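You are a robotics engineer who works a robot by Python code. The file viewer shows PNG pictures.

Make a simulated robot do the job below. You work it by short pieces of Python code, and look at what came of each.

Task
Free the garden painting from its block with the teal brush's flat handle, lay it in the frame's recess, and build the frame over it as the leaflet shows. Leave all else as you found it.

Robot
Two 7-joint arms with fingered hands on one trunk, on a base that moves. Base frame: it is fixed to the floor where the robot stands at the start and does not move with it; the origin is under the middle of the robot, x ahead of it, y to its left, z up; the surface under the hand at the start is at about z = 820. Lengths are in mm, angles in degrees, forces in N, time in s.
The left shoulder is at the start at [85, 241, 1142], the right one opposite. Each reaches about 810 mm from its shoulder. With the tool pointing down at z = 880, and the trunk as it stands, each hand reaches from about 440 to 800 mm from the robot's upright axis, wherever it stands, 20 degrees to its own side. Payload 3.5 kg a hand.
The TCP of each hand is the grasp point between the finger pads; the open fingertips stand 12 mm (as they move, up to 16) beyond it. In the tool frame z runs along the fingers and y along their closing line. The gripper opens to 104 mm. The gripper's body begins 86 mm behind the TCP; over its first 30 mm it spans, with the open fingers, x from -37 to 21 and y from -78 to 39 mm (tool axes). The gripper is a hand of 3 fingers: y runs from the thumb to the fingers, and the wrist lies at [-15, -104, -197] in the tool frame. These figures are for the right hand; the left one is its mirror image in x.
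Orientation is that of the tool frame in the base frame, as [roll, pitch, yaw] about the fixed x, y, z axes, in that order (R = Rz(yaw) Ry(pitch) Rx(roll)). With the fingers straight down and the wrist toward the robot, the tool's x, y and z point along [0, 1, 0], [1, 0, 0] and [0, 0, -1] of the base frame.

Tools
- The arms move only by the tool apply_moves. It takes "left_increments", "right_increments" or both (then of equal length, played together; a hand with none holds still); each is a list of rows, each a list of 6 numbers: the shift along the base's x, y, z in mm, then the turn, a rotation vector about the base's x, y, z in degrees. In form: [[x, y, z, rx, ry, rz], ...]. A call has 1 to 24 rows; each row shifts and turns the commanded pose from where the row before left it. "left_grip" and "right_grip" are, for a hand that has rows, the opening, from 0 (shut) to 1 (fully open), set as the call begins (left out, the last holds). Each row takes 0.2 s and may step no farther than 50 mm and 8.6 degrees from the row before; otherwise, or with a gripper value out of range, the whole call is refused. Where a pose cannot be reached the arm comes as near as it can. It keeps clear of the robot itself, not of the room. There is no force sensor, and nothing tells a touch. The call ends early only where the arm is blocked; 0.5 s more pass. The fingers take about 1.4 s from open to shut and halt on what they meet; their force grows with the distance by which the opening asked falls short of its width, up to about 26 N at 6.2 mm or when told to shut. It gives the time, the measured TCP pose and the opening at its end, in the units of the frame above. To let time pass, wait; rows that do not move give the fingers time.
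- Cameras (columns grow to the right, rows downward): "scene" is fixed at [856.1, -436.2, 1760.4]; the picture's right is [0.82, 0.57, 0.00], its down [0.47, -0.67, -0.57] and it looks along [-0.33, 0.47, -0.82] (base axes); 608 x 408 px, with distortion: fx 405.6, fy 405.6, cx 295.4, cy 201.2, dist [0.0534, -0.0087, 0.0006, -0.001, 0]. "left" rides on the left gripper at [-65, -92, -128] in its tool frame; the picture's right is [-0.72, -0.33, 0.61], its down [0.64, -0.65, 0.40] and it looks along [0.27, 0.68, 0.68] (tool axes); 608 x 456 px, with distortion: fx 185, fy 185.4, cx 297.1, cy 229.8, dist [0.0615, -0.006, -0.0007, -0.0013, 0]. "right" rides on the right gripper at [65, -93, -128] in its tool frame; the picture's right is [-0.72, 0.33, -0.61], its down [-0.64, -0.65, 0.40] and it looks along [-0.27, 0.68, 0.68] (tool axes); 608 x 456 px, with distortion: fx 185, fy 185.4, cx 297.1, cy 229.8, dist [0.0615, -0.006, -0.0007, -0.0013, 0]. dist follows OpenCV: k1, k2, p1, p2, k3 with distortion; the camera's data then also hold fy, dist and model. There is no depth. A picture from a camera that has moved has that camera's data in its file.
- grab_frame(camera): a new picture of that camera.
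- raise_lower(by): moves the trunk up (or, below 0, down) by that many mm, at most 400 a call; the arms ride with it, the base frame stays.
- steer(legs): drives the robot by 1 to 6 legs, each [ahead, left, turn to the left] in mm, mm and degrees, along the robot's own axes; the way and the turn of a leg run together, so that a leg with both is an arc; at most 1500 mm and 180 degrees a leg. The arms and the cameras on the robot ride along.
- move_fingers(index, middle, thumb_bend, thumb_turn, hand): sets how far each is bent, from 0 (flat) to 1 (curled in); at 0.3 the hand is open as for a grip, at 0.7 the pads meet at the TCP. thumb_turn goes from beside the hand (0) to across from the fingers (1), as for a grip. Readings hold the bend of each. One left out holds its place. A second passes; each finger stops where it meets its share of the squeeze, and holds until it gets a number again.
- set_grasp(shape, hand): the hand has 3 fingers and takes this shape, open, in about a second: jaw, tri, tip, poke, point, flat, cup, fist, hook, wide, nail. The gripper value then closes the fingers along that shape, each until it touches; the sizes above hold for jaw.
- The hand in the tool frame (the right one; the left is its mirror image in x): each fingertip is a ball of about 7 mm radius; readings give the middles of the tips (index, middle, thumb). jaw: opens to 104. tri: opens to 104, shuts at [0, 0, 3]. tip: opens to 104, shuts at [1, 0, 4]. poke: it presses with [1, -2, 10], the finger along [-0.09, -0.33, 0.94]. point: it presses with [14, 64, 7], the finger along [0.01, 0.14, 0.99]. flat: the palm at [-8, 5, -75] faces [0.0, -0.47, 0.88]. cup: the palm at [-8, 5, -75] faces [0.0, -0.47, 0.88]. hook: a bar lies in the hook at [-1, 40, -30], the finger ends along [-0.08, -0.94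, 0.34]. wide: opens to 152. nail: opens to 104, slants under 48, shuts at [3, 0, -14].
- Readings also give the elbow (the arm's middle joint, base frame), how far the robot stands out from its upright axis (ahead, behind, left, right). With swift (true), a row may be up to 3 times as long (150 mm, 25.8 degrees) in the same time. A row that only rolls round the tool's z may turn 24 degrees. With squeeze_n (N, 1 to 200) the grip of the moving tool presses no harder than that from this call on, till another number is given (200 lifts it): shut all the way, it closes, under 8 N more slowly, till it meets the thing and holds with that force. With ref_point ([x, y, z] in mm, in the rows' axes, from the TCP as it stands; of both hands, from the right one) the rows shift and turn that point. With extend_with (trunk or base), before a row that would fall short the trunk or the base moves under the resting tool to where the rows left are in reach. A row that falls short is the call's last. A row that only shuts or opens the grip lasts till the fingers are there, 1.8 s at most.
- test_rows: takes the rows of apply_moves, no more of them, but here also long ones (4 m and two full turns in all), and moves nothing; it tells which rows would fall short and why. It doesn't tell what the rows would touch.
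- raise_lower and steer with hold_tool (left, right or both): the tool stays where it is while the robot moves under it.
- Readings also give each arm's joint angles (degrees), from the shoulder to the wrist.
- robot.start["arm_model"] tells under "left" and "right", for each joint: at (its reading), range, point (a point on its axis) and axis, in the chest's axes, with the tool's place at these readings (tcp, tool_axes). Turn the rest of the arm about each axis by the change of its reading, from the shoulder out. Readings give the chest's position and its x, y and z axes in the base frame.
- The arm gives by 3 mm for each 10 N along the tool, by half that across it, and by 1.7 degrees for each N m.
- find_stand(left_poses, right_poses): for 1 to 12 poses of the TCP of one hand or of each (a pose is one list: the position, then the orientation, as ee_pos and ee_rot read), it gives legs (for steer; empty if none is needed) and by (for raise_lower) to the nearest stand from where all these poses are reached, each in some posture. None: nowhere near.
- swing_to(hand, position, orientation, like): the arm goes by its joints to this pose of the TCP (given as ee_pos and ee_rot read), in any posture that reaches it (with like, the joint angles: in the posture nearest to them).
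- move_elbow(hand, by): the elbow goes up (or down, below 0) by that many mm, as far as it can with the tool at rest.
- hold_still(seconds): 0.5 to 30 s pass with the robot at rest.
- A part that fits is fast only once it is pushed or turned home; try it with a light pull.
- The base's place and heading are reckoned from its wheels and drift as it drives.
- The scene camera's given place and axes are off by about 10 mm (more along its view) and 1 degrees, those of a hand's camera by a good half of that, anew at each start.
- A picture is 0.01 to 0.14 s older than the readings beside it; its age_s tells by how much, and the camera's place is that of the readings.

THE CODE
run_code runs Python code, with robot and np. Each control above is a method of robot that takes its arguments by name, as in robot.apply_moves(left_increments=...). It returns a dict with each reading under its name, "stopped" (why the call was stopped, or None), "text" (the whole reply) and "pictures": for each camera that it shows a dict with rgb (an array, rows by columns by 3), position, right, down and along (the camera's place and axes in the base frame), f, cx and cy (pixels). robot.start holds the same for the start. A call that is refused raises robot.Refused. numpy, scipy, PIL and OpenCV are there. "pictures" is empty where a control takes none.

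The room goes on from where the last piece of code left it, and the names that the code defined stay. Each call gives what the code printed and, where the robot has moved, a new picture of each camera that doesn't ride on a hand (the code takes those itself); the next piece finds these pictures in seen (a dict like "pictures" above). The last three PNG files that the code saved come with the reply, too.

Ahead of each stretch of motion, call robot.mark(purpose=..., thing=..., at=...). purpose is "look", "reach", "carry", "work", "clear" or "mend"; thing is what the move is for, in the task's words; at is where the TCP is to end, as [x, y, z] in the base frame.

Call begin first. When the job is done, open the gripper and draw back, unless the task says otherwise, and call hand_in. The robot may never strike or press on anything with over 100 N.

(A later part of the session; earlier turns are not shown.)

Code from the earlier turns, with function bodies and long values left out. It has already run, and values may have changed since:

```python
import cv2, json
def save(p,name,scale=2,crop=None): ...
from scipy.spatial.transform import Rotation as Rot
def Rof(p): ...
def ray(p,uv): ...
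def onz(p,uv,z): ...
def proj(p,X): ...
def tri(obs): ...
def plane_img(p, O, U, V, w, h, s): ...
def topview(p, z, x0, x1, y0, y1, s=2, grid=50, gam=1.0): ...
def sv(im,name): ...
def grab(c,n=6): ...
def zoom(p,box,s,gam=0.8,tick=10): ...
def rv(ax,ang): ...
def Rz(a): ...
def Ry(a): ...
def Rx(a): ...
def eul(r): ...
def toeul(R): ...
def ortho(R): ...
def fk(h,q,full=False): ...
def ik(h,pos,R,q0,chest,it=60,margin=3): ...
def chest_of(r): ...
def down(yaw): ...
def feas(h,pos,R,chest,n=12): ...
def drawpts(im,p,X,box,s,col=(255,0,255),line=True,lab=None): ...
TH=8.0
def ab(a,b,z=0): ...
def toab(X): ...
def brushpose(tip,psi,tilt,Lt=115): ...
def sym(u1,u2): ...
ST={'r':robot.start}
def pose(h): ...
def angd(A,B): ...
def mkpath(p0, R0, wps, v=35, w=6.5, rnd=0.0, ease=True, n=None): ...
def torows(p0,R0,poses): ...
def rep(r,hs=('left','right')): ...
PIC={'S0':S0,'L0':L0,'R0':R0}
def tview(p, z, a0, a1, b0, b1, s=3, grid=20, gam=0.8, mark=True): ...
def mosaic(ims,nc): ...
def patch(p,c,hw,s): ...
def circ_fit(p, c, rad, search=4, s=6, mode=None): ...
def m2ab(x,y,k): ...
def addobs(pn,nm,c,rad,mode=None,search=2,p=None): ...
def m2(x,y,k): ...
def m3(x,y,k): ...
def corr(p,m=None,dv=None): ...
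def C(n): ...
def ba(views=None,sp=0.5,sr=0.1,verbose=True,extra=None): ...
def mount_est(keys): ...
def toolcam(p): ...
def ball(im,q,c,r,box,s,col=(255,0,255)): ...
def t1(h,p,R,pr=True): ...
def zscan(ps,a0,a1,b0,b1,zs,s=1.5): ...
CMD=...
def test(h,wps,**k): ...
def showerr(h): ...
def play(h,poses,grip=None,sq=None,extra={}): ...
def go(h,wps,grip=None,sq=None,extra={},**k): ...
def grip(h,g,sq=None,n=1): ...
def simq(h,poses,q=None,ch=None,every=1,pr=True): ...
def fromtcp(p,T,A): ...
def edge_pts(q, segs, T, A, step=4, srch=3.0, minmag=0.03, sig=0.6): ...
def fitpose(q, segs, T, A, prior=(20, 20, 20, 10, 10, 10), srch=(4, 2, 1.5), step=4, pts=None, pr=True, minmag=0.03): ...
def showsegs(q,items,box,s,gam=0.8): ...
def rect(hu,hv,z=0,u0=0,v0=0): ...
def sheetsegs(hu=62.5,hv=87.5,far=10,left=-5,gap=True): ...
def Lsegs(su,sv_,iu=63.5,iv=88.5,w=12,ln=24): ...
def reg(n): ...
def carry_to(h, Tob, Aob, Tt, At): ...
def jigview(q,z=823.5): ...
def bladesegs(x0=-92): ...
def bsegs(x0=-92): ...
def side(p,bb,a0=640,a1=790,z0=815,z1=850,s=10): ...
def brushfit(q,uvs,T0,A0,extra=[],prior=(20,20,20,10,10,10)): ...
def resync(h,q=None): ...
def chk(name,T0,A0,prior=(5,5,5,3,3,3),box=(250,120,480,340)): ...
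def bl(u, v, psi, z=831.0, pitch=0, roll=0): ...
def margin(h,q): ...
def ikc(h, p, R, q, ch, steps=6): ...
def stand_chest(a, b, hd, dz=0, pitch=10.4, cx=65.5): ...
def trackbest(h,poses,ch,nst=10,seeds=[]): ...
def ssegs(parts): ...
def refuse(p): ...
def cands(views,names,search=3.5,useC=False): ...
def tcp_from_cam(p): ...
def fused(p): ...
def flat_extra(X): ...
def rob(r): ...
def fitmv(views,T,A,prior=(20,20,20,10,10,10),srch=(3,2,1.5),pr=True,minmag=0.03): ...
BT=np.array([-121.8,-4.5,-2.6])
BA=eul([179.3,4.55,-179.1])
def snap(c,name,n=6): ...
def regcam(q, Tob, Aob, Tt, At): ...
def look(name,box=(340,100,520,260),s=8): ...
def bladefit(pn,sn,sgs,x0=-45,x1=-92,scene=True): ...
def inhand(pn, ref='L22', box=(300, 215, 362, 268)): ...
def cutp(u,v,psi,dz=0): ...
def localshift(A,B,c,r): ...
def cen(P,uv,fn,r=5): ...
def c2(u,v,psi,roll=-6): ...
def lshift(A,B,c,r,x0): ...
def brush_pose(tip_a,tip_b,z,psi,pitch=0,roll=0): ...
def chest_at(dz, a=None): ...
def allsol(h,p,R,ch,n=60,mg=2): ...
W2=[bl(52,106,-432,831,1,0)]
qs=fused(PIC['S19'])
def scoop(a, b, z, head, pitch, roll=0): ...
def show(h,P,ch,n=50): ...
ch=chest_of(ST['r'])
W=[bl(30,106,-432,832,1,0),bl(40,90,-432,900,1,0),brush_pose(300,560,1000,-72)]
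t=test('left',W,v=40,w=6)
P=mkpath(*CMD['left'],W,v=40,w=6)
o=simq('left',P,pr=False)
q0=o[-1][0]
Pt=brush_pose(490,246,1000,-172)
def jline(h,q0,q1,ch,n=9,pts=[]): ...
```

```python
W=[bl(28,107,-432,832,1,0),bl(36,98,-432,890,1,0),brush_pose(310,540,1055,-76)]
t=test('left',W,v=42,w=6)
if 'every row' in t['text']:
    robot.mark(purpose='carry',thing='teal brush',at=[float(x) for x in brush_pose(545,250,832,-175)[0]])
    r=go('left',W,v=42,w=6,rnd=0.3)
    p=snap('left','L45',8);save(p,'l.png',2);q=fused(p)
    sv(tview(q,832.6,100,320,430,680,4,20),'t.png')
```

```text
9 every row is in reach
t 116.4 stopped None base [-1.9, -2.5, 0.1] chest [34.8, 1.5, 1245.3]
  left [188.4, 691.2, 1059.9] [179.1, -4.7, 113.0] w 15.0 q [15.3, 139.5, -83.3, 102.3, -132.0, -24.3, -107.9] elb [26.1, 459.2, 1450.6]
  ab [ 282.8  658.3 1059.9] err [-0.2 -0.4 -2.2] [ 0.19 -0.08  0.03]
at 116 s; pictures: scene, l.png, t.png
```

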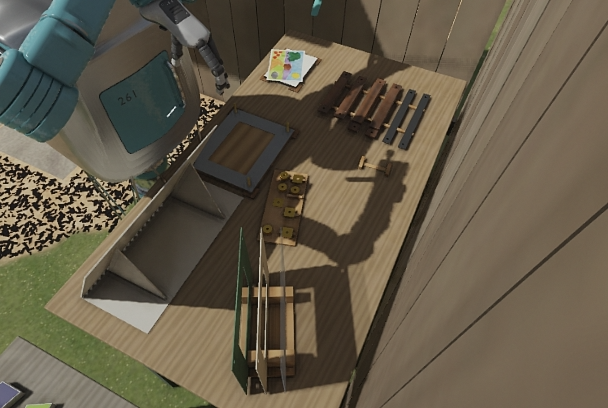

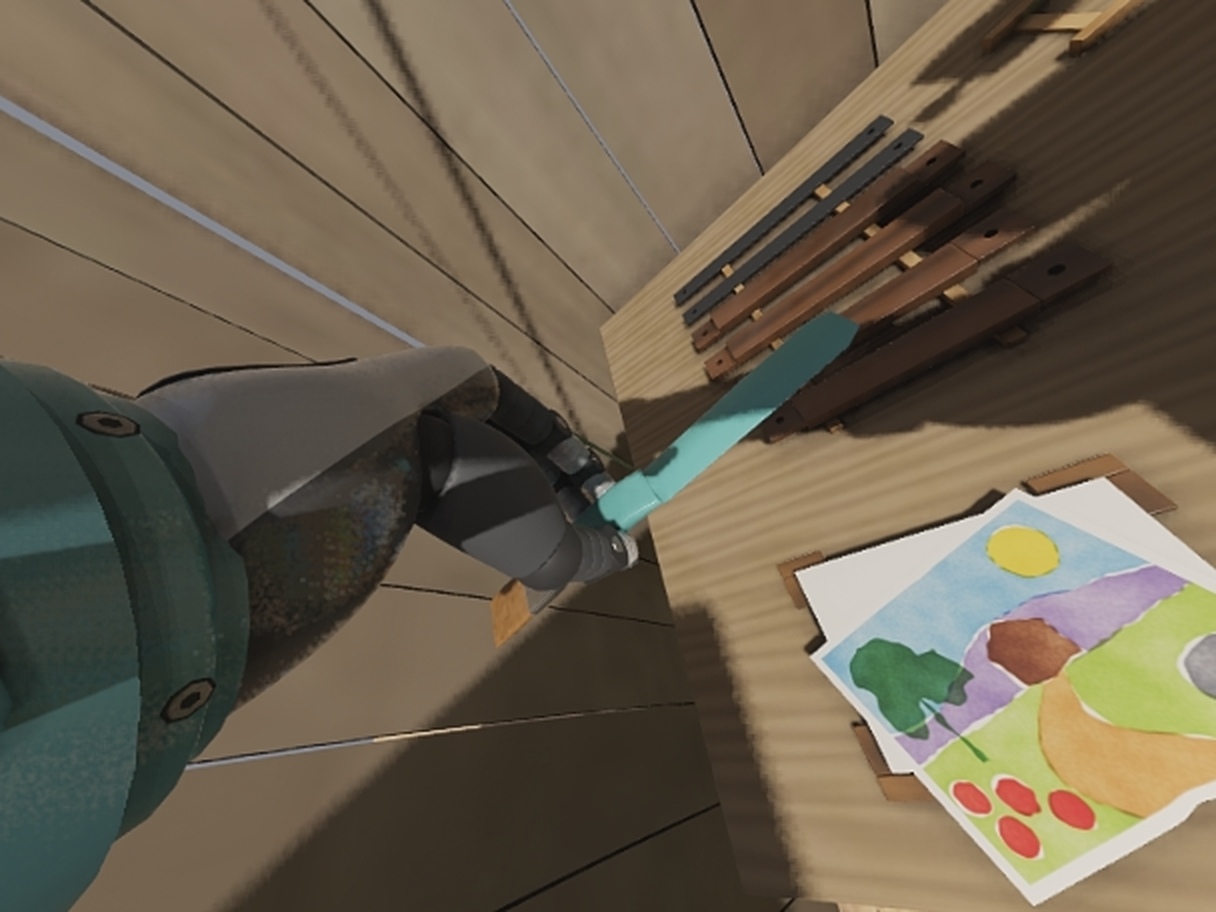

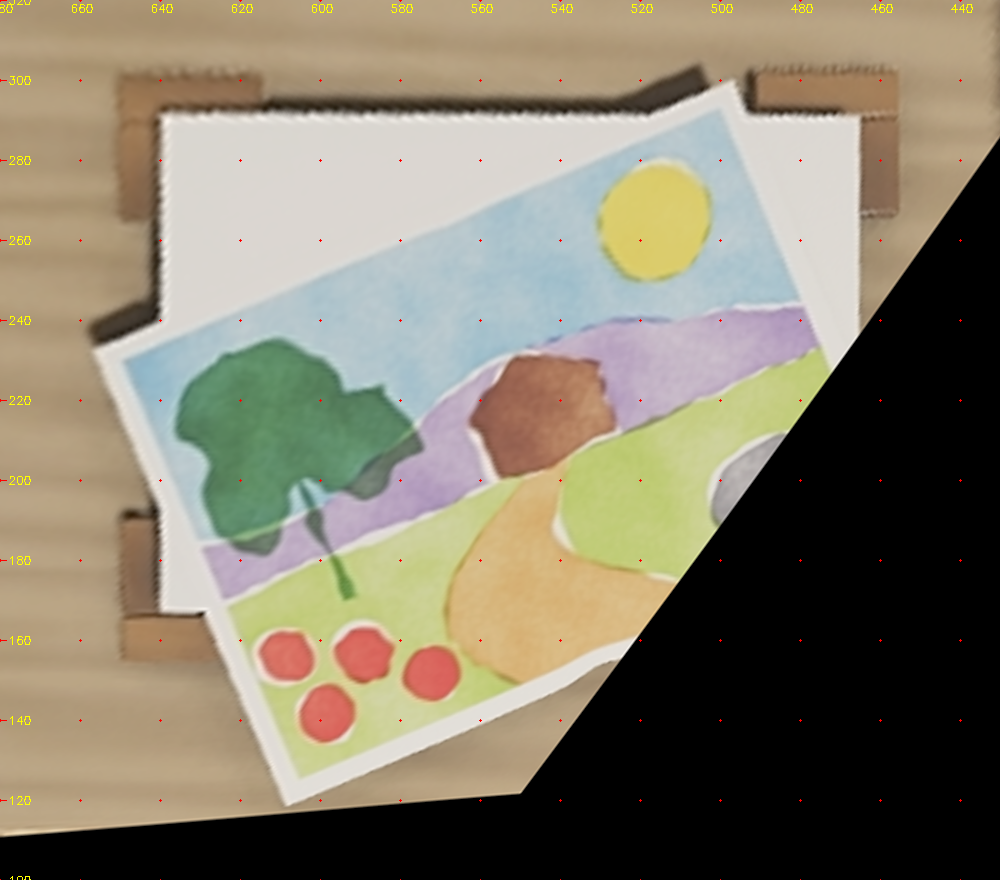

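```python
def swing(h,P,like):
    r=robot.swing_to(hand=h,position=[float(x) for x in P[0]],orientation=[float(x) for x in toeul(P[1])],like=[float(x) for x in like])
    ST['r']=r;CMD[h]=P;rep(r,(h,));showerr(h)
    if r['stopped']: print(r['text']);CMD[h]=pose(h)
    return r
Pt=brush_pose(490,246,1050,-173)
q1,e=ik('left',*Pt,[91,48,-96,53,-49,62,96],chest_of(ST['r']));print(np.round(q1),e)
r=swing('left',Pt,q1)
p=snap('left','L46',8);save(p,'l.png',2);q=fused(p)
sv(tview(q,830.5,520,780,160,360,4,20),'t.png')
```

```text
[101.  53. -98.  63. -51.  70. 108.] 4.645866990382749e-05
Traceback (most recent call last):
  File "code105", line 9, in <module>
    r=swing('left',Pt,q1)
  File "code105", line 3, in swing
    r=robot.swing_to(hand=h,position=[float(x) for x in P[0]],orientation=[float(x) for x in toeul(P[1])],like=[float(x) for x in like])
Refused: it found no way there; nothing moved
at 116 s; pictures: scene
```

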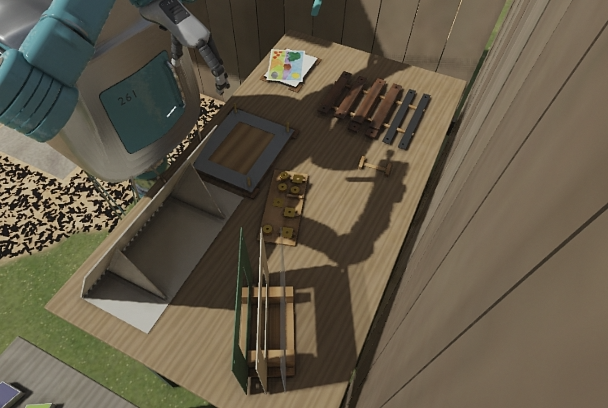

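```python
def jcheck(h,q0,q1,ch,pts=[],n=21):
    Ts=[];zs=[]
    for s in np.linspace(0,1,n):
        T,A,pp,ax=fk(h,q0+(q1-q0)*s,True);T=ch[0]+ch[1]@T;A=ch[1]@A;Ts.append(T)
        zs.append(min([(T+A@np.array(x))[2] for x in list(pts)+[(0,0,12),(0,60,0),(0,-60,0),(0,45,-90),(0,-80,-90),(-75 if h=='left' else 75,-100,-128)]]))
    Ts=np.array(Ts);d=Ts[-1]-Ts[0];L=max(np.linalg.norm(d),1e-6);s=np.clip((Ts-Ts[0])@d/L**2,0,1)
    dev=np.linalg.norm(Ts-Ts[0]-np.outer(s,d),axis=1).max();sink=min(Ts[0,2],Ts[-1,2])-Ts[:,2].min()
    return dev,sink,min(zs),np.abs(q1-q0).max()
ch=chest_of(ST['r']);q0=np.array(ST['r']['left_joint angles']);bp=[BT,BT+BA@np.array([-211,0,0])]
res=[]
for ta in (430,470,500):
  for z in (930,970,1010):
    Pt=brush_pose(ta,250,z,-173)
    for q1 in allsol('left',*Pt,ch,40,4):
        d=jcheck('left',q0,q1,ch,bp)
        if d[0]<200 and d[1]<50: res.append((ta,z,np.round(q1).astype(int).tolist(),np.round(d).tolist()))
for x in sorted(res,key=lambda x:-x[3][2])[:25]: print(x)
```

```text
(430, 1010, [-62, 119, 51, 84, -40, 52, 105], [188.0, 22.0, 949.0, 212.0])
(430, 970, [-61, 124, 39, 83, -28, 45, 94], [197.0, 12.0, 925.0, 202.0])
(430, 1010, [46, 38, -5, 84, -106, 104, 120], [186.0, 38.0, 920.0, 228.0])
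(470, 970, [58, 46, -35, 69, -90, 84, 112], [194.0, 47.0, 879.0, 220.0])
(430, 930, [38, 31, 1, 80, -115, 100, 110], [183.0, 10.0, 877.0, 218.0])
(430, 930, [48, 53, -36, 80, -86, 75, 114], [173.0, 36.0, 850.0, 222.0])
(470, 930, [56, 47, -40, 66, -88, 78, 108], [193.0, 39.0, 849.0, 216.0])
(430, 930, [60, 60, -58, 80, -75, 66, 113], [172.0, 46.0, 840.0, 221.0])
at 116 s; pictures: none, as the robot has not moved
```

```python
Pt=brush_pose(435,255,1000,-173)
q1,e=ik('left',*Pt,[50,43,-18,84,-99,94,120],ch);print(np.round(q1),e,np.round(jcheck('left',q0,q1,ch,bp)))
try:
    r=swing('left',Pt,q1)
    p=snap('left','L46',8);save(p,'l.png',2);q=fused(p)
    sv(tview(q,830.5,520,780,160,360,4,20),'t.png')
except robot.Refused as e: print(e)
```

```text
[ 48.  45. -16.  82. -97.  94. 119.] 4.877348381821209e-05 [184.  45. 912. 227.]
it found no way there; nothing moved
at 116 s; pictures: scene
```

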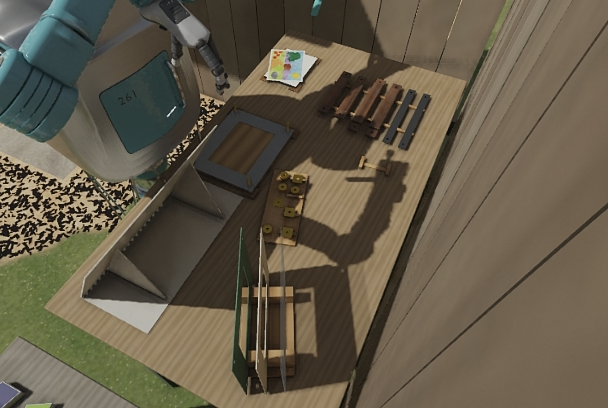

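```python
res=[]
for ta,tb in ((420,260),(380,280),(340,300),(380,360),(330,380)):
  for z in (960,1000):
    Pt=brush_pose(ta,tb,z,-173)
    for q1 in allsol('left',*Pt,ch,40,6):
        d=jcheck('left',q0,q1,ch,bp)
        if d[0]<190 and d[1]<40 and d[2]>895: res.append((ta,tb,z,np.round(q1).astype(int).tolist(),np.round(d).tolist()))
for x in res: print(x)
```

```text
(420, 260, 1000, [-60, 118, 47, 86, -39, 51, 102], [183.0, 22.0, 940.0, 210.0])
(420, 260, 1000, [43, 34, 3, 86, -111, 109, 117], [183.0, 23.0, 918.0, 225.0])
(380, 280, 960, [-43, 141, -6, 94, -153, -41, -131], [79.0, 0.0, 955.0, 78.0])
(380, 280, 960, [-42, 136, -1, 94, 15, 39, 58], [178.0, 5.0, 932.0, 166.0])
(380, 280, 960, [30, 34, 10, 94, -110, 108, 114], [168.0, 9.0, 905.0, 222.0])
(380, 280, 1000, [-60, 107, 52, 95, -49, 54, 108], [162.0, 35.0, 926.0, 216.0])
(380, 280, 1000, [-35, 141, -7, 95, 21, 43, 56], [176.0, 6.0, 971.0, 164.0])
(340, 300, 960, [-37, 141, -15, 102, -148, -41, -140], [67.0, 0.0, 955.0, 68.0])
(340, 300, 960, [-37, 140, -15, 102, 31, 40, 40], [149.0, 4.0, 938.0, 163.0])
(340, 300, 960, [18, 47, 9, 102, -96, 98, 118], [157.0, 20.0, 897.0, 226.0])
(340, 300, 1000, [-46, 98, 40, 103, -53, 55, 109], [156.0, 39.0, 920.0, 217.0])
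(340, 300, 1000, [-29, 141, -16, 103, 25, 43, 48], [150.0, 7.0, 971.0, 157.0])
(340, 300, 1000, [-29, 141, -16, 103, -155, -43, -132], [62.0, 0.0, 995.0, 67.0])
(340, 300, 1000, [22, 55, 5, 103, -89, 95, 123], [162.0, 37.0, 918.0, 231.0])
(380, 360, 960, [-50, 110, 26, 82, -29, 54, 82], [164.0, 19.0, 913.0, 189.0])
(380, 360, 960, [-46, 141, -17, 82, 33, 55, 40], [158.0, 2.0, 949.0, 165.0])
(380, 360, 960, [-44, 137, -13, 82, -154, -53, -135], [70.0, 0.0, 955.0, 70.0])
(380, 360, 960, [-42, 122, 4, 82, -4, 50, 65], [168.0, 11.0, 928.0, 173.0])
(380, 360, 960, [31, 42, 14, 82, -106, 109, 103], [176.0, 2.0, 923.0, 211.0])
(380, 360, 960, [35, 69, -24, 82, -74, 79, 103], [159.0, 25.0, 899.0, 211.0])
(380, 360, 1000, [-60, 102, 52, 84, -45, 64, 95], [155.0, 37.0, 930.0, 203.0])
(380, 360, 1000, [-38, 112, 17, 84, -26, 57, 83], [167.0, 23.0, 948.0, 191.0])
(380, 360, 1000, [-37, 138, -15, 84, -158, -56, -130], [63.0, 0.0, 995.0, 68.0])
(380, 360, 1000, [-36, 135, -13, 84, 18, 55, 53], [163.0, 8.0, 974.0, 161.0])
(380, 360, 1000, [-34, 125, -1, 84, -3, 53, 67], [168.0, 15.0, 963.0, 175.0])
(380, 360, 1000, [33, 52, 5, 84, -94, 104, 110], [170.0, 16.0, 944.0, 217.0])
(380, 360, 1000, [46, 74, -35, 84, -68, 79, 106], [159.0, 40.0, 923.0, 214.0])
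(330, 380, 960, [-39, 140, -27, 92, 36, 55, 31], [123.0, 2.0, 947.0, 168.0])
(330, 380, 960, [-38, 139, -25, 92, -147, -54, -147], [57.0, 0.0, 955.0, 58.0])
(330, 380, 960, [-31, 127, -17, 92, 11, 48, 49], [139.0, 9.0, 934.0, 157.0])
(330, 380, 960, [-27, 118, -11, 92, -6, 48, 62], [145.0, 13.0, 926.0, 170.0])
(330, 380, 960, [-25, 99, 7, 92, -40, 56, 87], [150.0, 22.0, 907.0, 194.0])
(330, 380, 960, [13, 53, 17, 92, -91, 100, 106], [161.0, 8.0, 915.0, 214.0])
(330, 380, 960, [44, 88, -52, 92, -54, 64, 95], [136.0, 27.0, 899.0, 203.0])
(330, 380, 1000, [-29, 138, -27, 93, 26, 55, 41], [128.0, 8.0, 974.0, 158.0])
(330, 380, 1000, [-28, 137, -26, 93, -157, -54, -137], [49.0, 0.0, 995.0, 58.0])
(330, 380, 1000, [-23, 129, -21, 93, 9, 52, 54], [138.0, 13.0, 965.0, 162.0])
(330, 380, 1000, [15, 59, 16, 93, -85, 100, 110], [163.0, 19.0, 940.0, 218.0])
(330, 380, 1000, [32, 89, -34, 93, -54, 69, 99], [145.0, 32.0, 934.0, 207.0])
at 116 s; pictures: none, as the robot has not moved
```

```python
for ta,tb,z,like in [(380,280,960,[30,34,10,94,-110,108,114]),(380,360,1000,[38,60,-10,84,-84,95,108]),(380,360,960,[33,55,-5,82,-90,95,103]),(330,380,1000,[20,70,-5,93,-73,88,106])]:
    Pt=brush_pose(ta,tb,z,-173);q1,e=ik('left',*Pt,like,ch);d=jcheck('left',q0,q1,ch,bp);print(ta,tb,z,np.round(q1),np.round(d))
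    if d[2]<895: continue
    try:
        r=swing('left',Pt,q1);break
    except robot.Refused as e: print(e)
```

```text
380 280 960 [  30.   34.   10.   94. -110.  108.  114.] [168.   9. 905. 222.]
it found no way there; nothing moved
380 360 1000 [ 33.  62.  -7.  84. -83.  93. 109.] [166.  28. 935. 217.]
it found no way there; nothing moved
380 360 960 [ 28.  56.  -2.  82. -89.  93. 106.] [165.  15. 908. 213.]
it found no way there; nothing moved
330 380 1000 [  7.  75.   6.  93. -70.  82. 106.] [157.  29. 934. 214.]
it found no way there; nothing moved
at 116 s; pictures: scene
```

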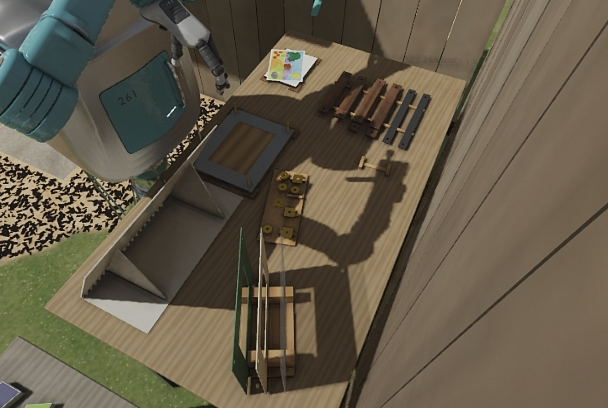

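```python
ch0=chest_at(0)
for psi in (-175,-168,-160):
  for pit in (0,5,9):
    for roll in (-8,0,8):
      best=None;q=np.array([-43,141,-6,94,-153,-41,-131.])
      for ta in range(480,600,5):
        P=brush_pose(ta,250,832,psi,pit,roll);P=(P[0]+np.array([0,0,840-P[0][2]]),P[1])
        q2,e=ik('left',*P,q,ch0,60,1.5)
        if e>2e-3: break
        q=q2;best=(ta,np.round(toab(P[0])).tolist(),np.round(q).astype(int).tolist())
      print(psi,pit,roll,best)
```

```text
-175 0 -8 None
-175 0 0 (500, [621.0, 258.0, 840.0], [-59, 146, 13, 64, -162, -51, -118])
-175 0 8 (505, [626.0, 259.0, 840.0], [-64, 146, 10, 58, -149, -60, -126])
-175 5 -8 None
-175 5 0 (530, [650.0, 258.0, 840.0], [-62, 146, 17, 59, -162, -50, -119])
-175 5 8 (520, [640.0, 259.0, 840.0], [-64, 145, 12, 59, -149, -56, -130])
-175 9 -8 (485, [604.0, 257.0, 840.0], [-49, 146, 8, 85, -162, -29, -123])
-175 9 0 (550, [669.0, 258.0, 840.0], [-64, 146, 19, 57, -162, -48, -122])
-175 9 8 (535, [654.0, 259.0, 840.0], [-64, 144, 14, 58, -148, -54, -133])
-168 0 -8 None
-168 0 0 (530, [650.0, 273.0, 840.0], [-64, 146, 15, 56, -162, -52, -111])
-168 0 8 (520, [639.0, 274.0, 840.0], [-64, 145, 9, 57, -146, -57, -123])
-168 5 -8 (480, [599.0, 272.0, 840.0], [-48, 146, 6, 84, -162, -30, -116])
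-168 5 0 (550, [668.0, 273.0, 840.0], [-64, 146, 17, 55, -161, -48, -115])
-168 5 8 (540, [658.0, 274.0, 840.0], [-64, 145, 10, 56, -144, -54, -127])
-168 9 -8 (505, [622.0, 271.0, 840.0], [-50, 146, 8, 81, -162, -28, -117])
-168 9 0 (565, [682.0, 272.0, 840.0], [-64, 146, 18, 55, -160, -45, -118])
-168 9 8 (550, [667.0, 273.0, 840.0], [-64, 143, 13, 58, -145, -50, -131])
-160 0 -8 (480, [596.0, 288.0, 840.0], [-48, 146, 3, 81, -162, -33, -108])
-160 0 0 (550, [665.0, 289.0, 840.0], [-64, 146, 14, 53, -159, -49, -107])
-160 0 8 (540, [655.0, 290.0, 840.0], [-64, 144, 8, 56, -143, -53, -120])
-160 5 -8 (505, [620.0, 288.0, 840.0], [-50, 146, 6, 80, -162, -29, -109])
-160 5 0 (565, [679.0, 289.0, 840.0], [-64, 146, 14, 55, -157, -44, -111])
-160 5 8 (560, [674.0, 290.0, 840.0], [-64, 145, 8, 55, -139, -50, -125])
-160 9 -8 (525, [638.0, 287.0, 840.0], [-51, 146, 8, 78, -162, -26, -111])
-160 9 0 (580, [693.0, 288.0, 840.0], [-64, 146, 16, 55, -157, -40, -114])
-160 9 8 (570, [682.0, 289.0, 840.0], [-64, 143, 12, 57, -142, -45, -128])
at 116 s; pictures: none, as the robot has not moved
```

```python
def trunk(by,hold=None):
    r=robot.raise_lower(by=float(by),**({'hold_tool':hold} if hold else {}));ST['r']=r;rep(r,('left','right'))
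    for h in ('left','right'):
        if hold not in (h,'both'):
            p,R=pose(h);CMD[h]=(np.array([CMD[h][0][0],CMD[h][0][1],CMD[h][0][2]+by]),CMD[h][1]);showerr(h)
            if np.linalg.norm(CMD[h][0]-p)>5: CMD[h]=(p,R);print('   resynced',h)
    return r
r=trunk(-100)
W=[brush_pose(400,380,930,-135,2),brush_pose(500,255,895,-168,5),brush_pose(535,244,862,-170,5)]
t=test('left',W+[brush_pose(545,243,824,-170,5)],v=42,w=7)
P=mkpath(*CMD['left'],W+[brush_pose(545,243,824,-170,5)],v=42,w=7);o=simq('left',P,every=2)
```

```text
t 118.2 stopped None base [-2.0, -2.5, 0.1] chest [63.6, 0.2, 1145.1]
  left [188.0, 691.1, 962.8] [179.0, -4.7, 113.0] w 15.1 q [20.1, 140.9, -88.6, 102.7, -128.0, -29.0, -113.7] elb [47.4, 453.6, 1357.0]
  right [347.4, -2.9, 1160.0] [179.8, -0.1, 90.0] w 103.6 q [126.9, 9.8, -64.8, 118.4, 91.6, -115.4, 106.6] elb [349.8, -268.0, 1287.1]
  ab [282.4 658.2 962.8] err [-0.6 -0.5  0.7] [ 0.21 -0.18  0.02]
  ab [ 343.6  -51.2 1160. ] err [0.2 0.3 1.9] [-0.03 -0.2  -0.  ]
18 every row is in reach
0 [294. 649. 961.] [  19  141  -86  103 -129  -29 -114] 0.0 elb [ 115.  442. 1355.]
2 [337. 607. 957.] [  17  140  -79  106 -133  -30 -118] 0.0 elb [ 126.  442. 1354.]
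4 [384. 563. 952.] [  13  139  -69  106 -137  -31 -120] 0.0 elb [ 148.  444. 1351.]
6 [431. 518. 947.] [   6  137  -57  105 -142  -33 -120] 0.0 elb [ 178.  444. 1343.]
8 [478. 473. 942.] [  -4  136  -43  100 -147  -36 -120] 0.0 elb [ 216.  440. 1332.]
10 [524. 412. 933.] [ -15  136  -28   97 -150  -37 -120] 0.0 elb [ 257.  428. 1319.]
12 [570. 346. 923.] [ -28  140  -13   90 -151  -39 -120] 0.0 elb [ 304.  402. 1302.]
14 [617. 280. 913.] [ -41  144    2   79 -157  -44 -117] 0.0 elb [ 348.  372. 1272.]
16 [660. 262. 859.] [ -59  144   16   62 -161  -46 -117] 0.036 elb [ 380.  362. 1204.]
17 [664. 261. 842.] [ -63  144   18   59 -161  -46 -118] 0.042 elb [ 384.  361. 1187.]
at 118 s; pictures: scene
```

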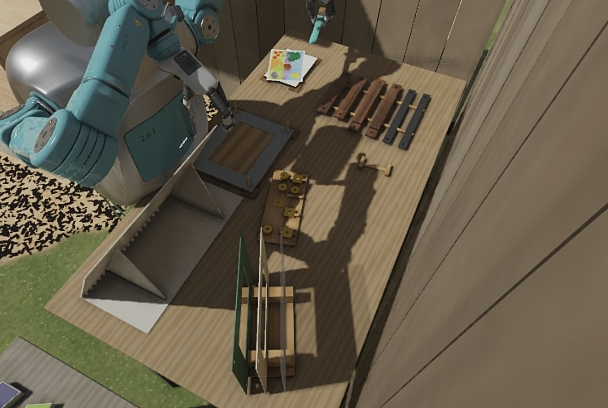

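```python
W=[brush_pose(400,380,930,-135,2),brush_pose(500,255,895,-168,5),brush_pose(540,244,855,-170,5)]
r=go('left',W,v=42,w=7,rnd=0.8)
p=snap('left','L46',8);save(p,'l.png',2);q=fused(p)
sv(tview(q,830.5,520,780,160,360,4,20),'t.png')
q=look('L46',box=(240,140,450,330),s=5)
```

```text
t 122.3 stopped None base [-1.9, -2.5, 0.1] chest [65.4, 0.5, 1143.2]
  left [617.4, 352.2, 870.0] [179.0, -9.6, 19.2] w 14.6 q [-57.0, 146.6, 12.2, 61.2, -159.3, -48.4, -115.5] elb [330.7, 404.1, 1212.8]
  ab [660.4 262.8 870. ] err [ 1.2  0.4 -2.7] [-0.12 -0.09  0.21]
blade uv [[370.46, 203.69], [329.13, 239.34]] tip (block axes) [ 311.7 -309.5   20.6]
at 122 s; pictures: scene, l.png, t.png, a.png
```

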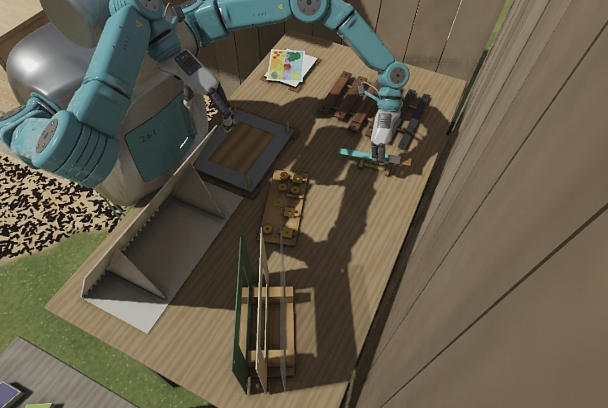

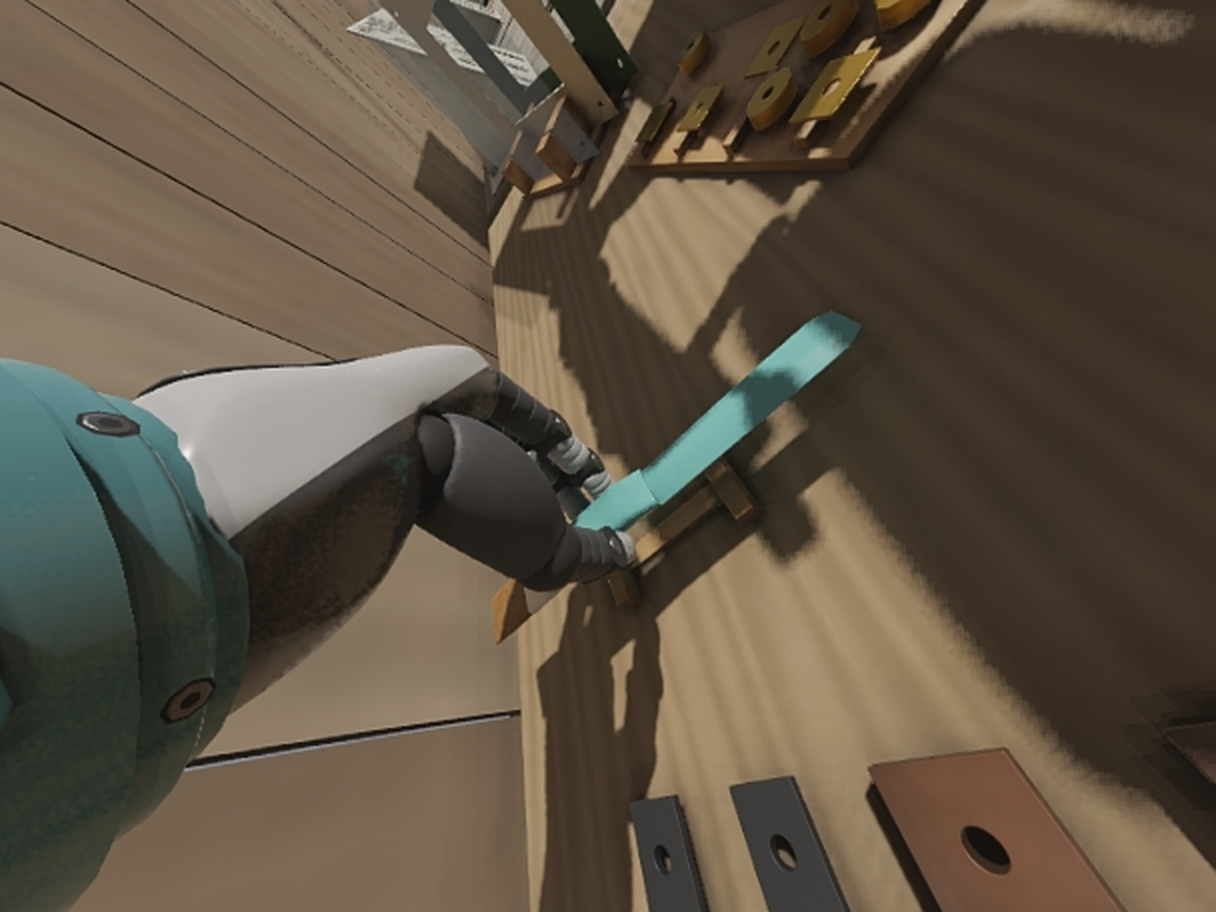

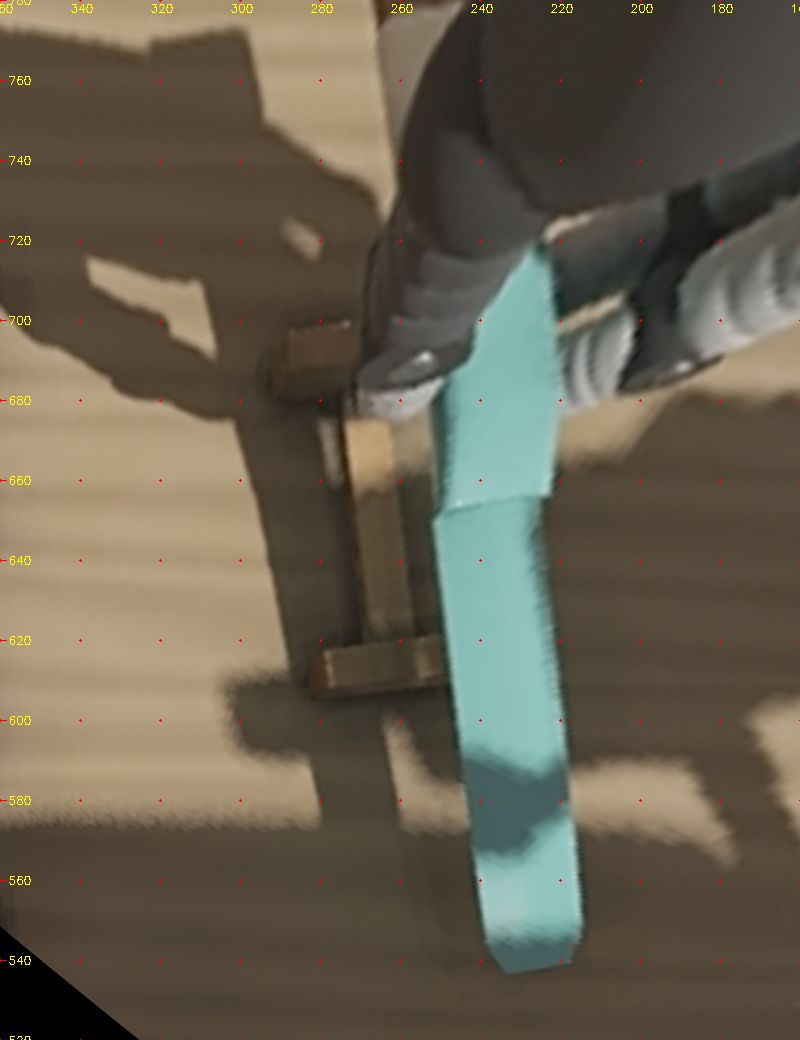

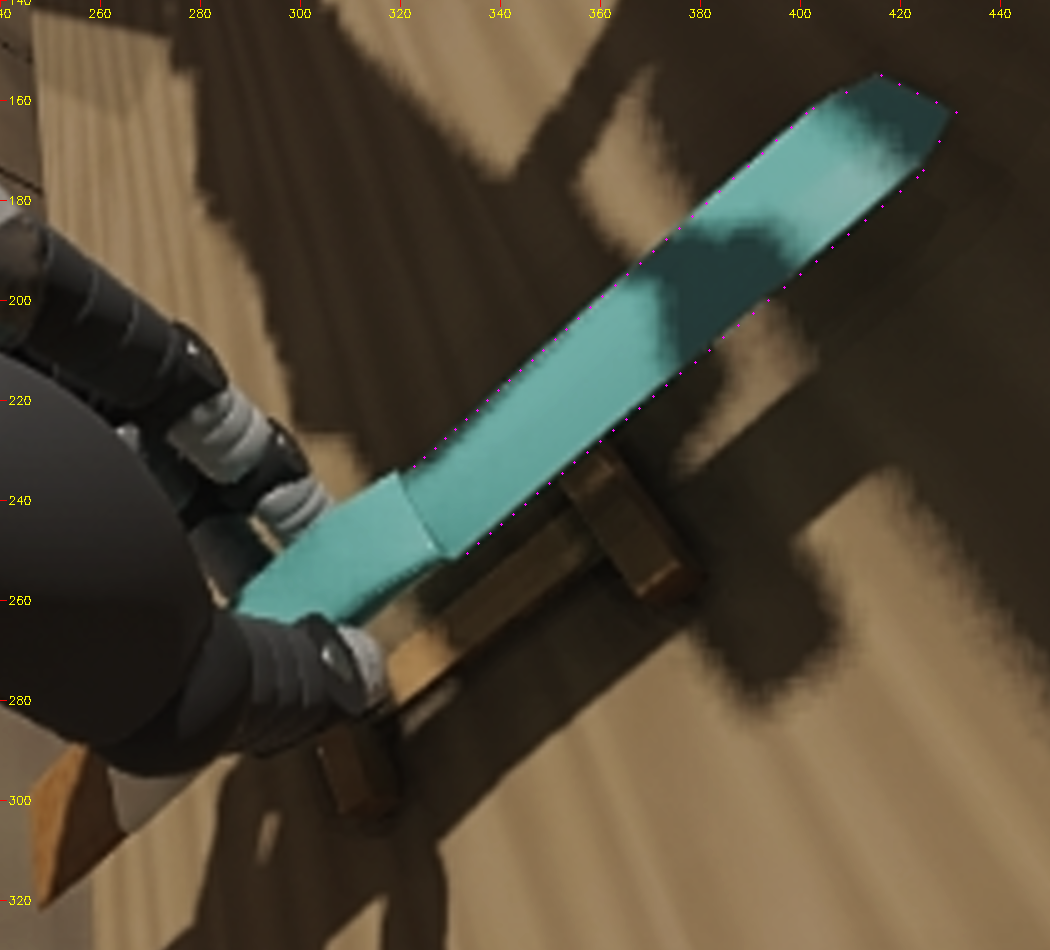

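```python
P=brush_pose(542,244,832,-170,4);P=(np.array([P[0][0],P[0][1],841.5]),P[1])
t=test('left',[P],v=10,w=3)
if 'every row' in t['text']:
    r=go('left',[P],v=10,w=3)
    q=look('L47',box=(240,140,450,330),s=5)
```

```text
5 every row is in reach
t 123.7 stopped None base [-1.9, -2.5, 0.1] chest [65.6, 0.5, 1143.2]
  left [618.7, 352.5, 840.6] [179.0, -8.5, 19.3] w 14.6 q [-62.9, 147.5, 13.7, 56.5, -157.9, -49.4, -116.4] elb [339.2, 397.0, 1185.7]
  ab [661.7 263.  840.6] err [ 0.3  0.4 -0.9] [-0.16  0.01  0.31]
blade uv [[369.9, 203.08], [328.53, 238.4]] tip (block axes) [ 312.6 -310.2   -6.5]
at 124 s; pictures: scene, a.png
```

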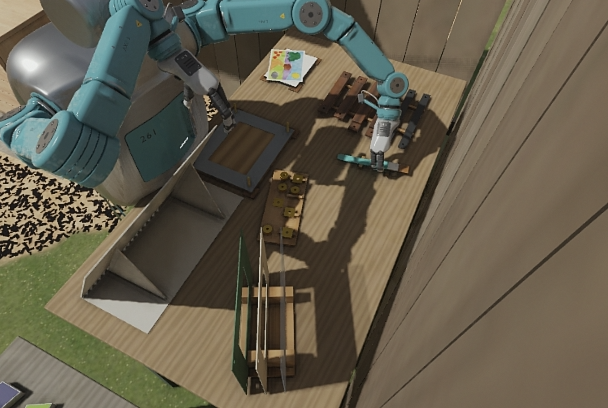

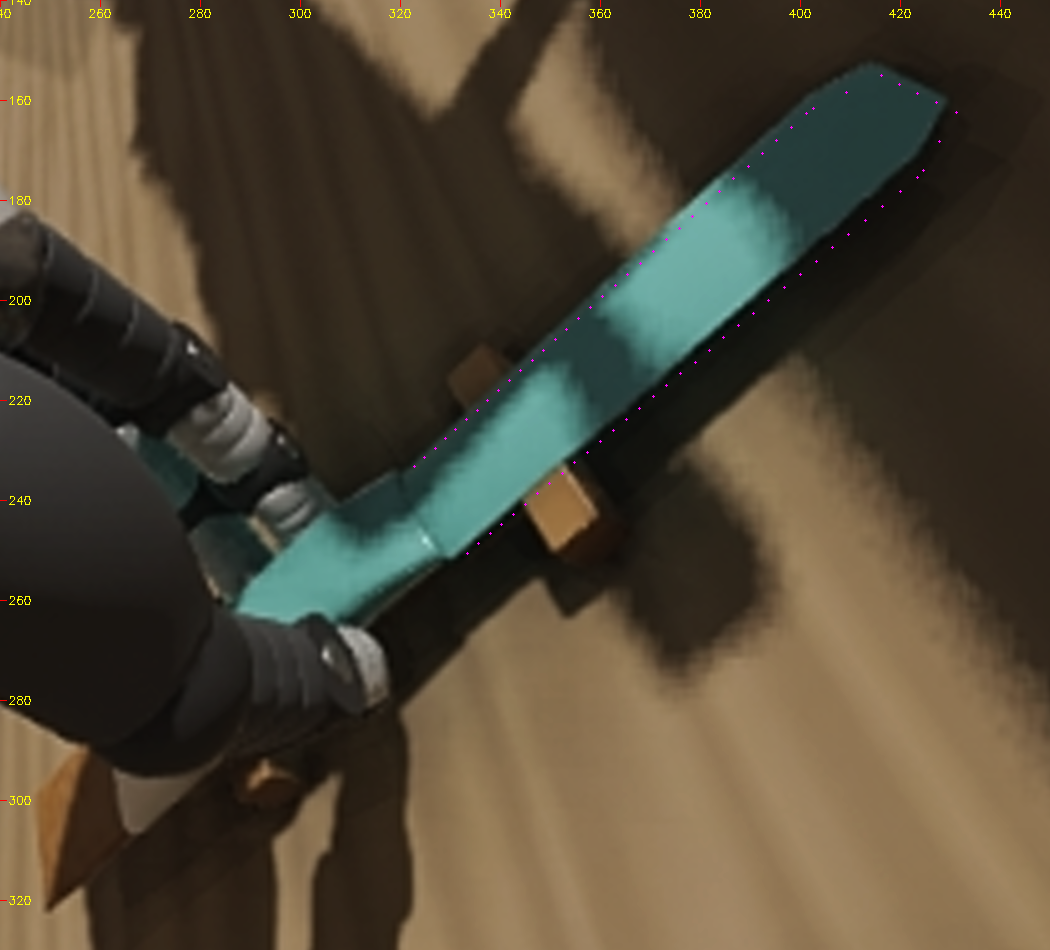

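```python
robot.mark(purpose='clear',thing='teal brush',at=[float(x) for x in CMD['left'][0]+np.array([0,0,45])])
r=grip('left',0.40,sq=200)
r=go('left',[(CMD['left'][0]+ab(-4,0,45),None)],v=20)
p=snap('left','L48',8);q=fused(p);sv(tview(q,833,520,780,160,360,4,20),'t.png')
Pd=scoop(222,600,885,293,40)
W=[scoop(600,330,935,135,88),scoop(450,480,950,205,72),scoop(290,590,925,270,50),Pd]
t=test('left',W,v=45,w=8)
P=mkpath(*CMD['left'],W,v=45,w=8,rnd=1.0);o=simq('left',P,every=3)
```

```text
t 125.0 stopped None base [-1.9, -2.5, 0.1] chest [65.6, 0.5, 1143.2]
  left [618.5, 352.5, 840.6] [179.0, -8.5, 19.3] w 40.7 q [-62.9, 147.4, 13.7, 56.6, -157.9, -49.4, -116.5] elb [339.2, 397.0, 1185.7]
  ab [661.5 263.  840.6] err [ 0.1  0.5 -0.9] [-0.16  0.01  0.31]
  tips [[-6.3, 27.6, 4.3], [10.9, 28.0, 3.8], [0.3, -29.0, 3.1]] bend [0.54, 0.54, 0.55, 1.0]
t 126.2 stopped None base [-1.9, -2.5, 0.1] chest [65.5, 0.6, 1143.2]
  left [615.3, 351.1, 885.7] [179.0, -8.6, 19.3] w 40.8 q [-54.6, 146.3, 12.1, 62.2, -161.6, -49.7, -112.4] elb [327.2, 401.3, 1223.2]
  ab [658.2 262.  885.7] err [ 0.7 -0.5 -0.8] [-0.14 -0.09  0.31]
24 left hand would fall short: row 10, 11, 12, 13, 14, 15, 16, 17, 18 (row 10: joint 2, 5 at its end (1 is at the shoulder); short by 20.0 mm and 7.0 degrees; another posture of the arm reaches the last pose; with extend_with the robot looks for a place from which the rows are in reach)
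0 [652. 269. 891.] [ -51  144   11   67 -161  -47 -112] 0.029 elb [ 371.  366. 1231.]
3 [616. 312. 922.] [ -36  143   -2   82 -159  -37  -95] 0.0 elb [ 336.  380. 1284.]
6 [571. 359. 938.] [ -23  144  -16   95 -159  -27  -78] 0.0 elb [ 297.  387. 1324.]
9 [522. 408. 943.] [ -13  144  -28  104 -161  -19  -61] 0.053 elb [ 261.  397. 1345.]
12 [473. 457. 948.] [  -7  144  -40  108 -161  -16  -48] 0.143 elb [ 236.  405. 1355.]
15 [420. 501. 945.] [  -8  144  -51  105 -161  -23  -32] 0.172 elb [ 233.  408. 1353.]
18 [365. 538. 937.] [ -12  144  -60  100 -161  -34  -14] 0.101 elb [ 244.  409. 1346.]
21 [310. 576. 928.] [ -15  143  -70   97 -159  -42    1] 0.0 elb [ 249.  415. 1337.]
24 [250. 596. 901.] [ -11  132  -82   92 -153  -50    7] 0.0 elb [ 223.  457. 1307.]
26 [222. 600. 885.] [  -8  127  -88   90 -150  -53    9] 0.0 elb [ 205.  475. 1289.]
at 126 s; pictures: scene, t.png
```

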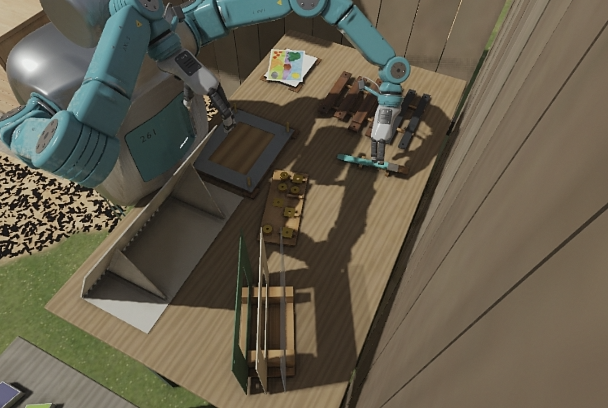

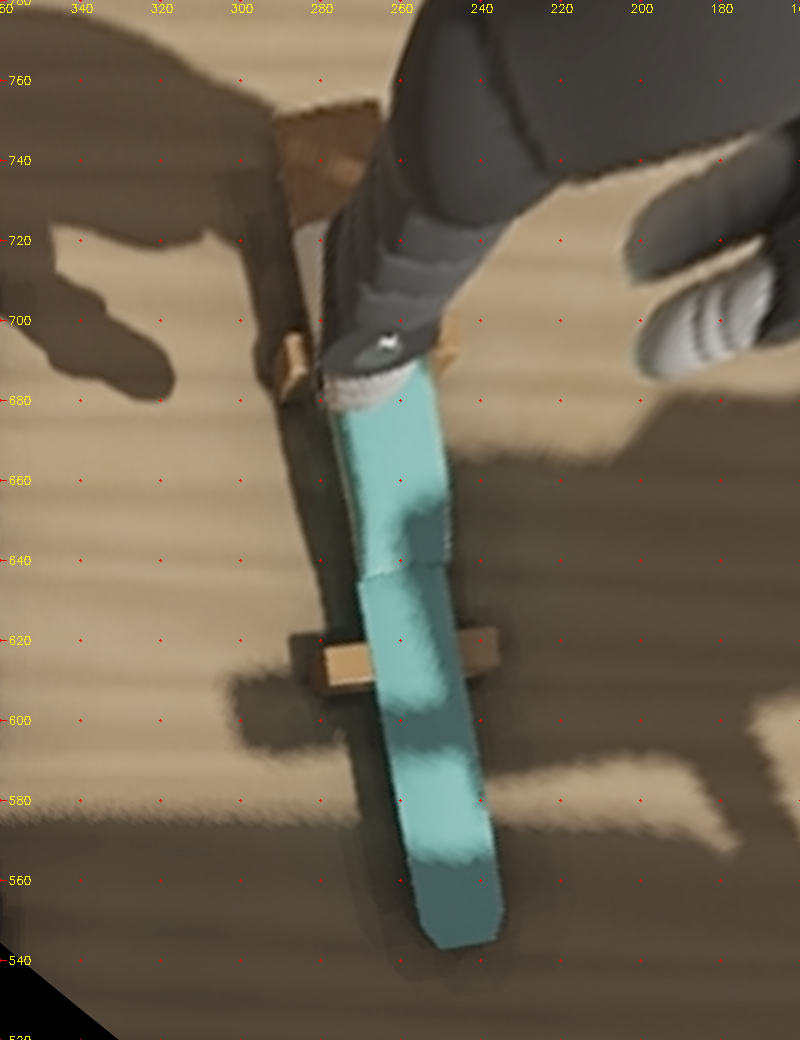

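```python
def jposes(h,P1,like,bump=0,n=24,ch=None,q0=None,P0=None):
    # Cartesian poses along the straight line in joint space, ends matched to the commanded poses
    ch=chest_of(ST['r']) if ch is None else ch;q0=np.array(ST['r'][h+'_joint angles']) if q0 is None else q0;P0=CMD[h] if P0 is None else P0
    q1,e=ik(h,*P1,like,ch,80,4)
    def F(q): T,A=fk(h,q);return ch[0]+ch[1]@T,ch[1]@A
    a,b=F(q0),F(q1);d0,d1=P0[0]-a[0],P1[0]-b[0];r0=Rot.from_matrix(P0[1]@a[1].T).as_rotvec();r1=Rot.from_matrix(P1[1]@b[1].T).as_rotvec();out=[]
    for s in np.arange(1,n+1)/n:
        T,A=F(q0+(q1-q0)*s);out.append((T+d0*(1-s)+d1*s+np.array([0,0,bump*np.sin(np.pi*s)]),ortho(Rot.from_rotvec(r0*(1-s)+r1*s).as_matrix()@A)))
    out[-1]=P1;return out,q1,e
HP=[(0,0,12),(0,45,5),(0,-45,5),(25,42,-60),(-25,42,-60),(0,-80,-90),(30,42,-110),(-30,42,-110)]
def lowest(h,Ps,extra=[]):
    pts=np.array(HP+[(-70 if h=='left' else 70,-95,-125)]+list(extra),float);return [int(min((p+pts@R.T)[:,2])) for p,R in Ps]
Pd=scoop(222,600,885,293,40)
W,q1,e=jposes('left',Pd,[5,125,-100,90,-148,-53,0]);print(np.round(q1),e)
print([np.round(toab(p)).astype(int).tolist() for p,R in W[::3]]);print(lowest('left',W))
t=test('left',W,v=45,w=8)
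```

```text
[  -5.  127.  -88.   90. -153.  -52.   11.] 0.00039482904125981384
[[647, 289, 886], [608, 363, 889], [561, 429, 895], [507, 485, 902], [449, 530, 906], [389, 563, 906], [327, 585, 902], [264, 598, 893]]
[874, 874, 876, 877, 879, 879, 879, 880, 880, 880, 880, 880, 880, 879, 877, 875, 873, 870, 867, 864, 860, 856, 851, 847]
24 every row is in reach
at 126 s; pictures: scene
```

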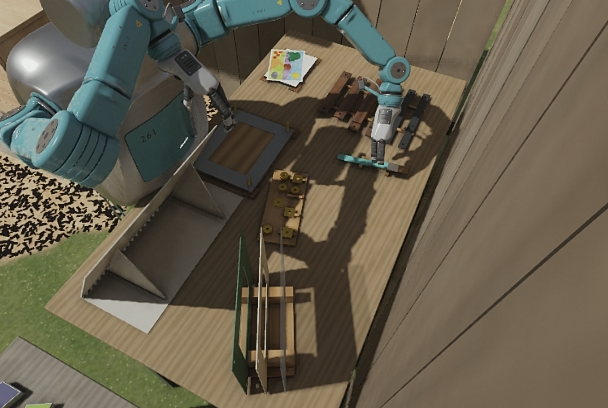

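```python
robot.mark(purpose='reach',thing='garden painting',at=[float(x) for x in scoop(225,598,855,293,40)[0]])
W,q1,e=jposes('left',scoop(224,600,868,293,40),[5,125,-100,90,-148,-53,0],bump=15)
r=go('left',W,grip=0.2,v=45,w=8.2)
print(r['left_fingertips'])
p=snap('left','L49',8);save(p,'l.png',2);q=fused(p)
sv(tview(q,832.6,100,320,430,680,4,20),'t.png')
```

```text
t 132.3 stopped None base [-1.9, -2.5, 0.1] chest [65.4, -0.1, 1142.9]
  left [137.1, 622.5, 866.8] [-130.1, 0.2, -148.7] w 22.0 q [-27.9, 125.8, -83.2, 90.1, -130.8, -58.0, -3.5] elb [184.1, 502.2, 1258.1]
  ab [222.4 597.4 866.8] err [-1.6 -2.6 -1.2] [ 0.17 -0.14  0.3 ]
[[-5.9, 17.4, 3.7], [11.3, 16.7, 3.7], [-0.6, -19.4, 2.9]]
at 132 s; pictures: scene, l.png, t.png
```

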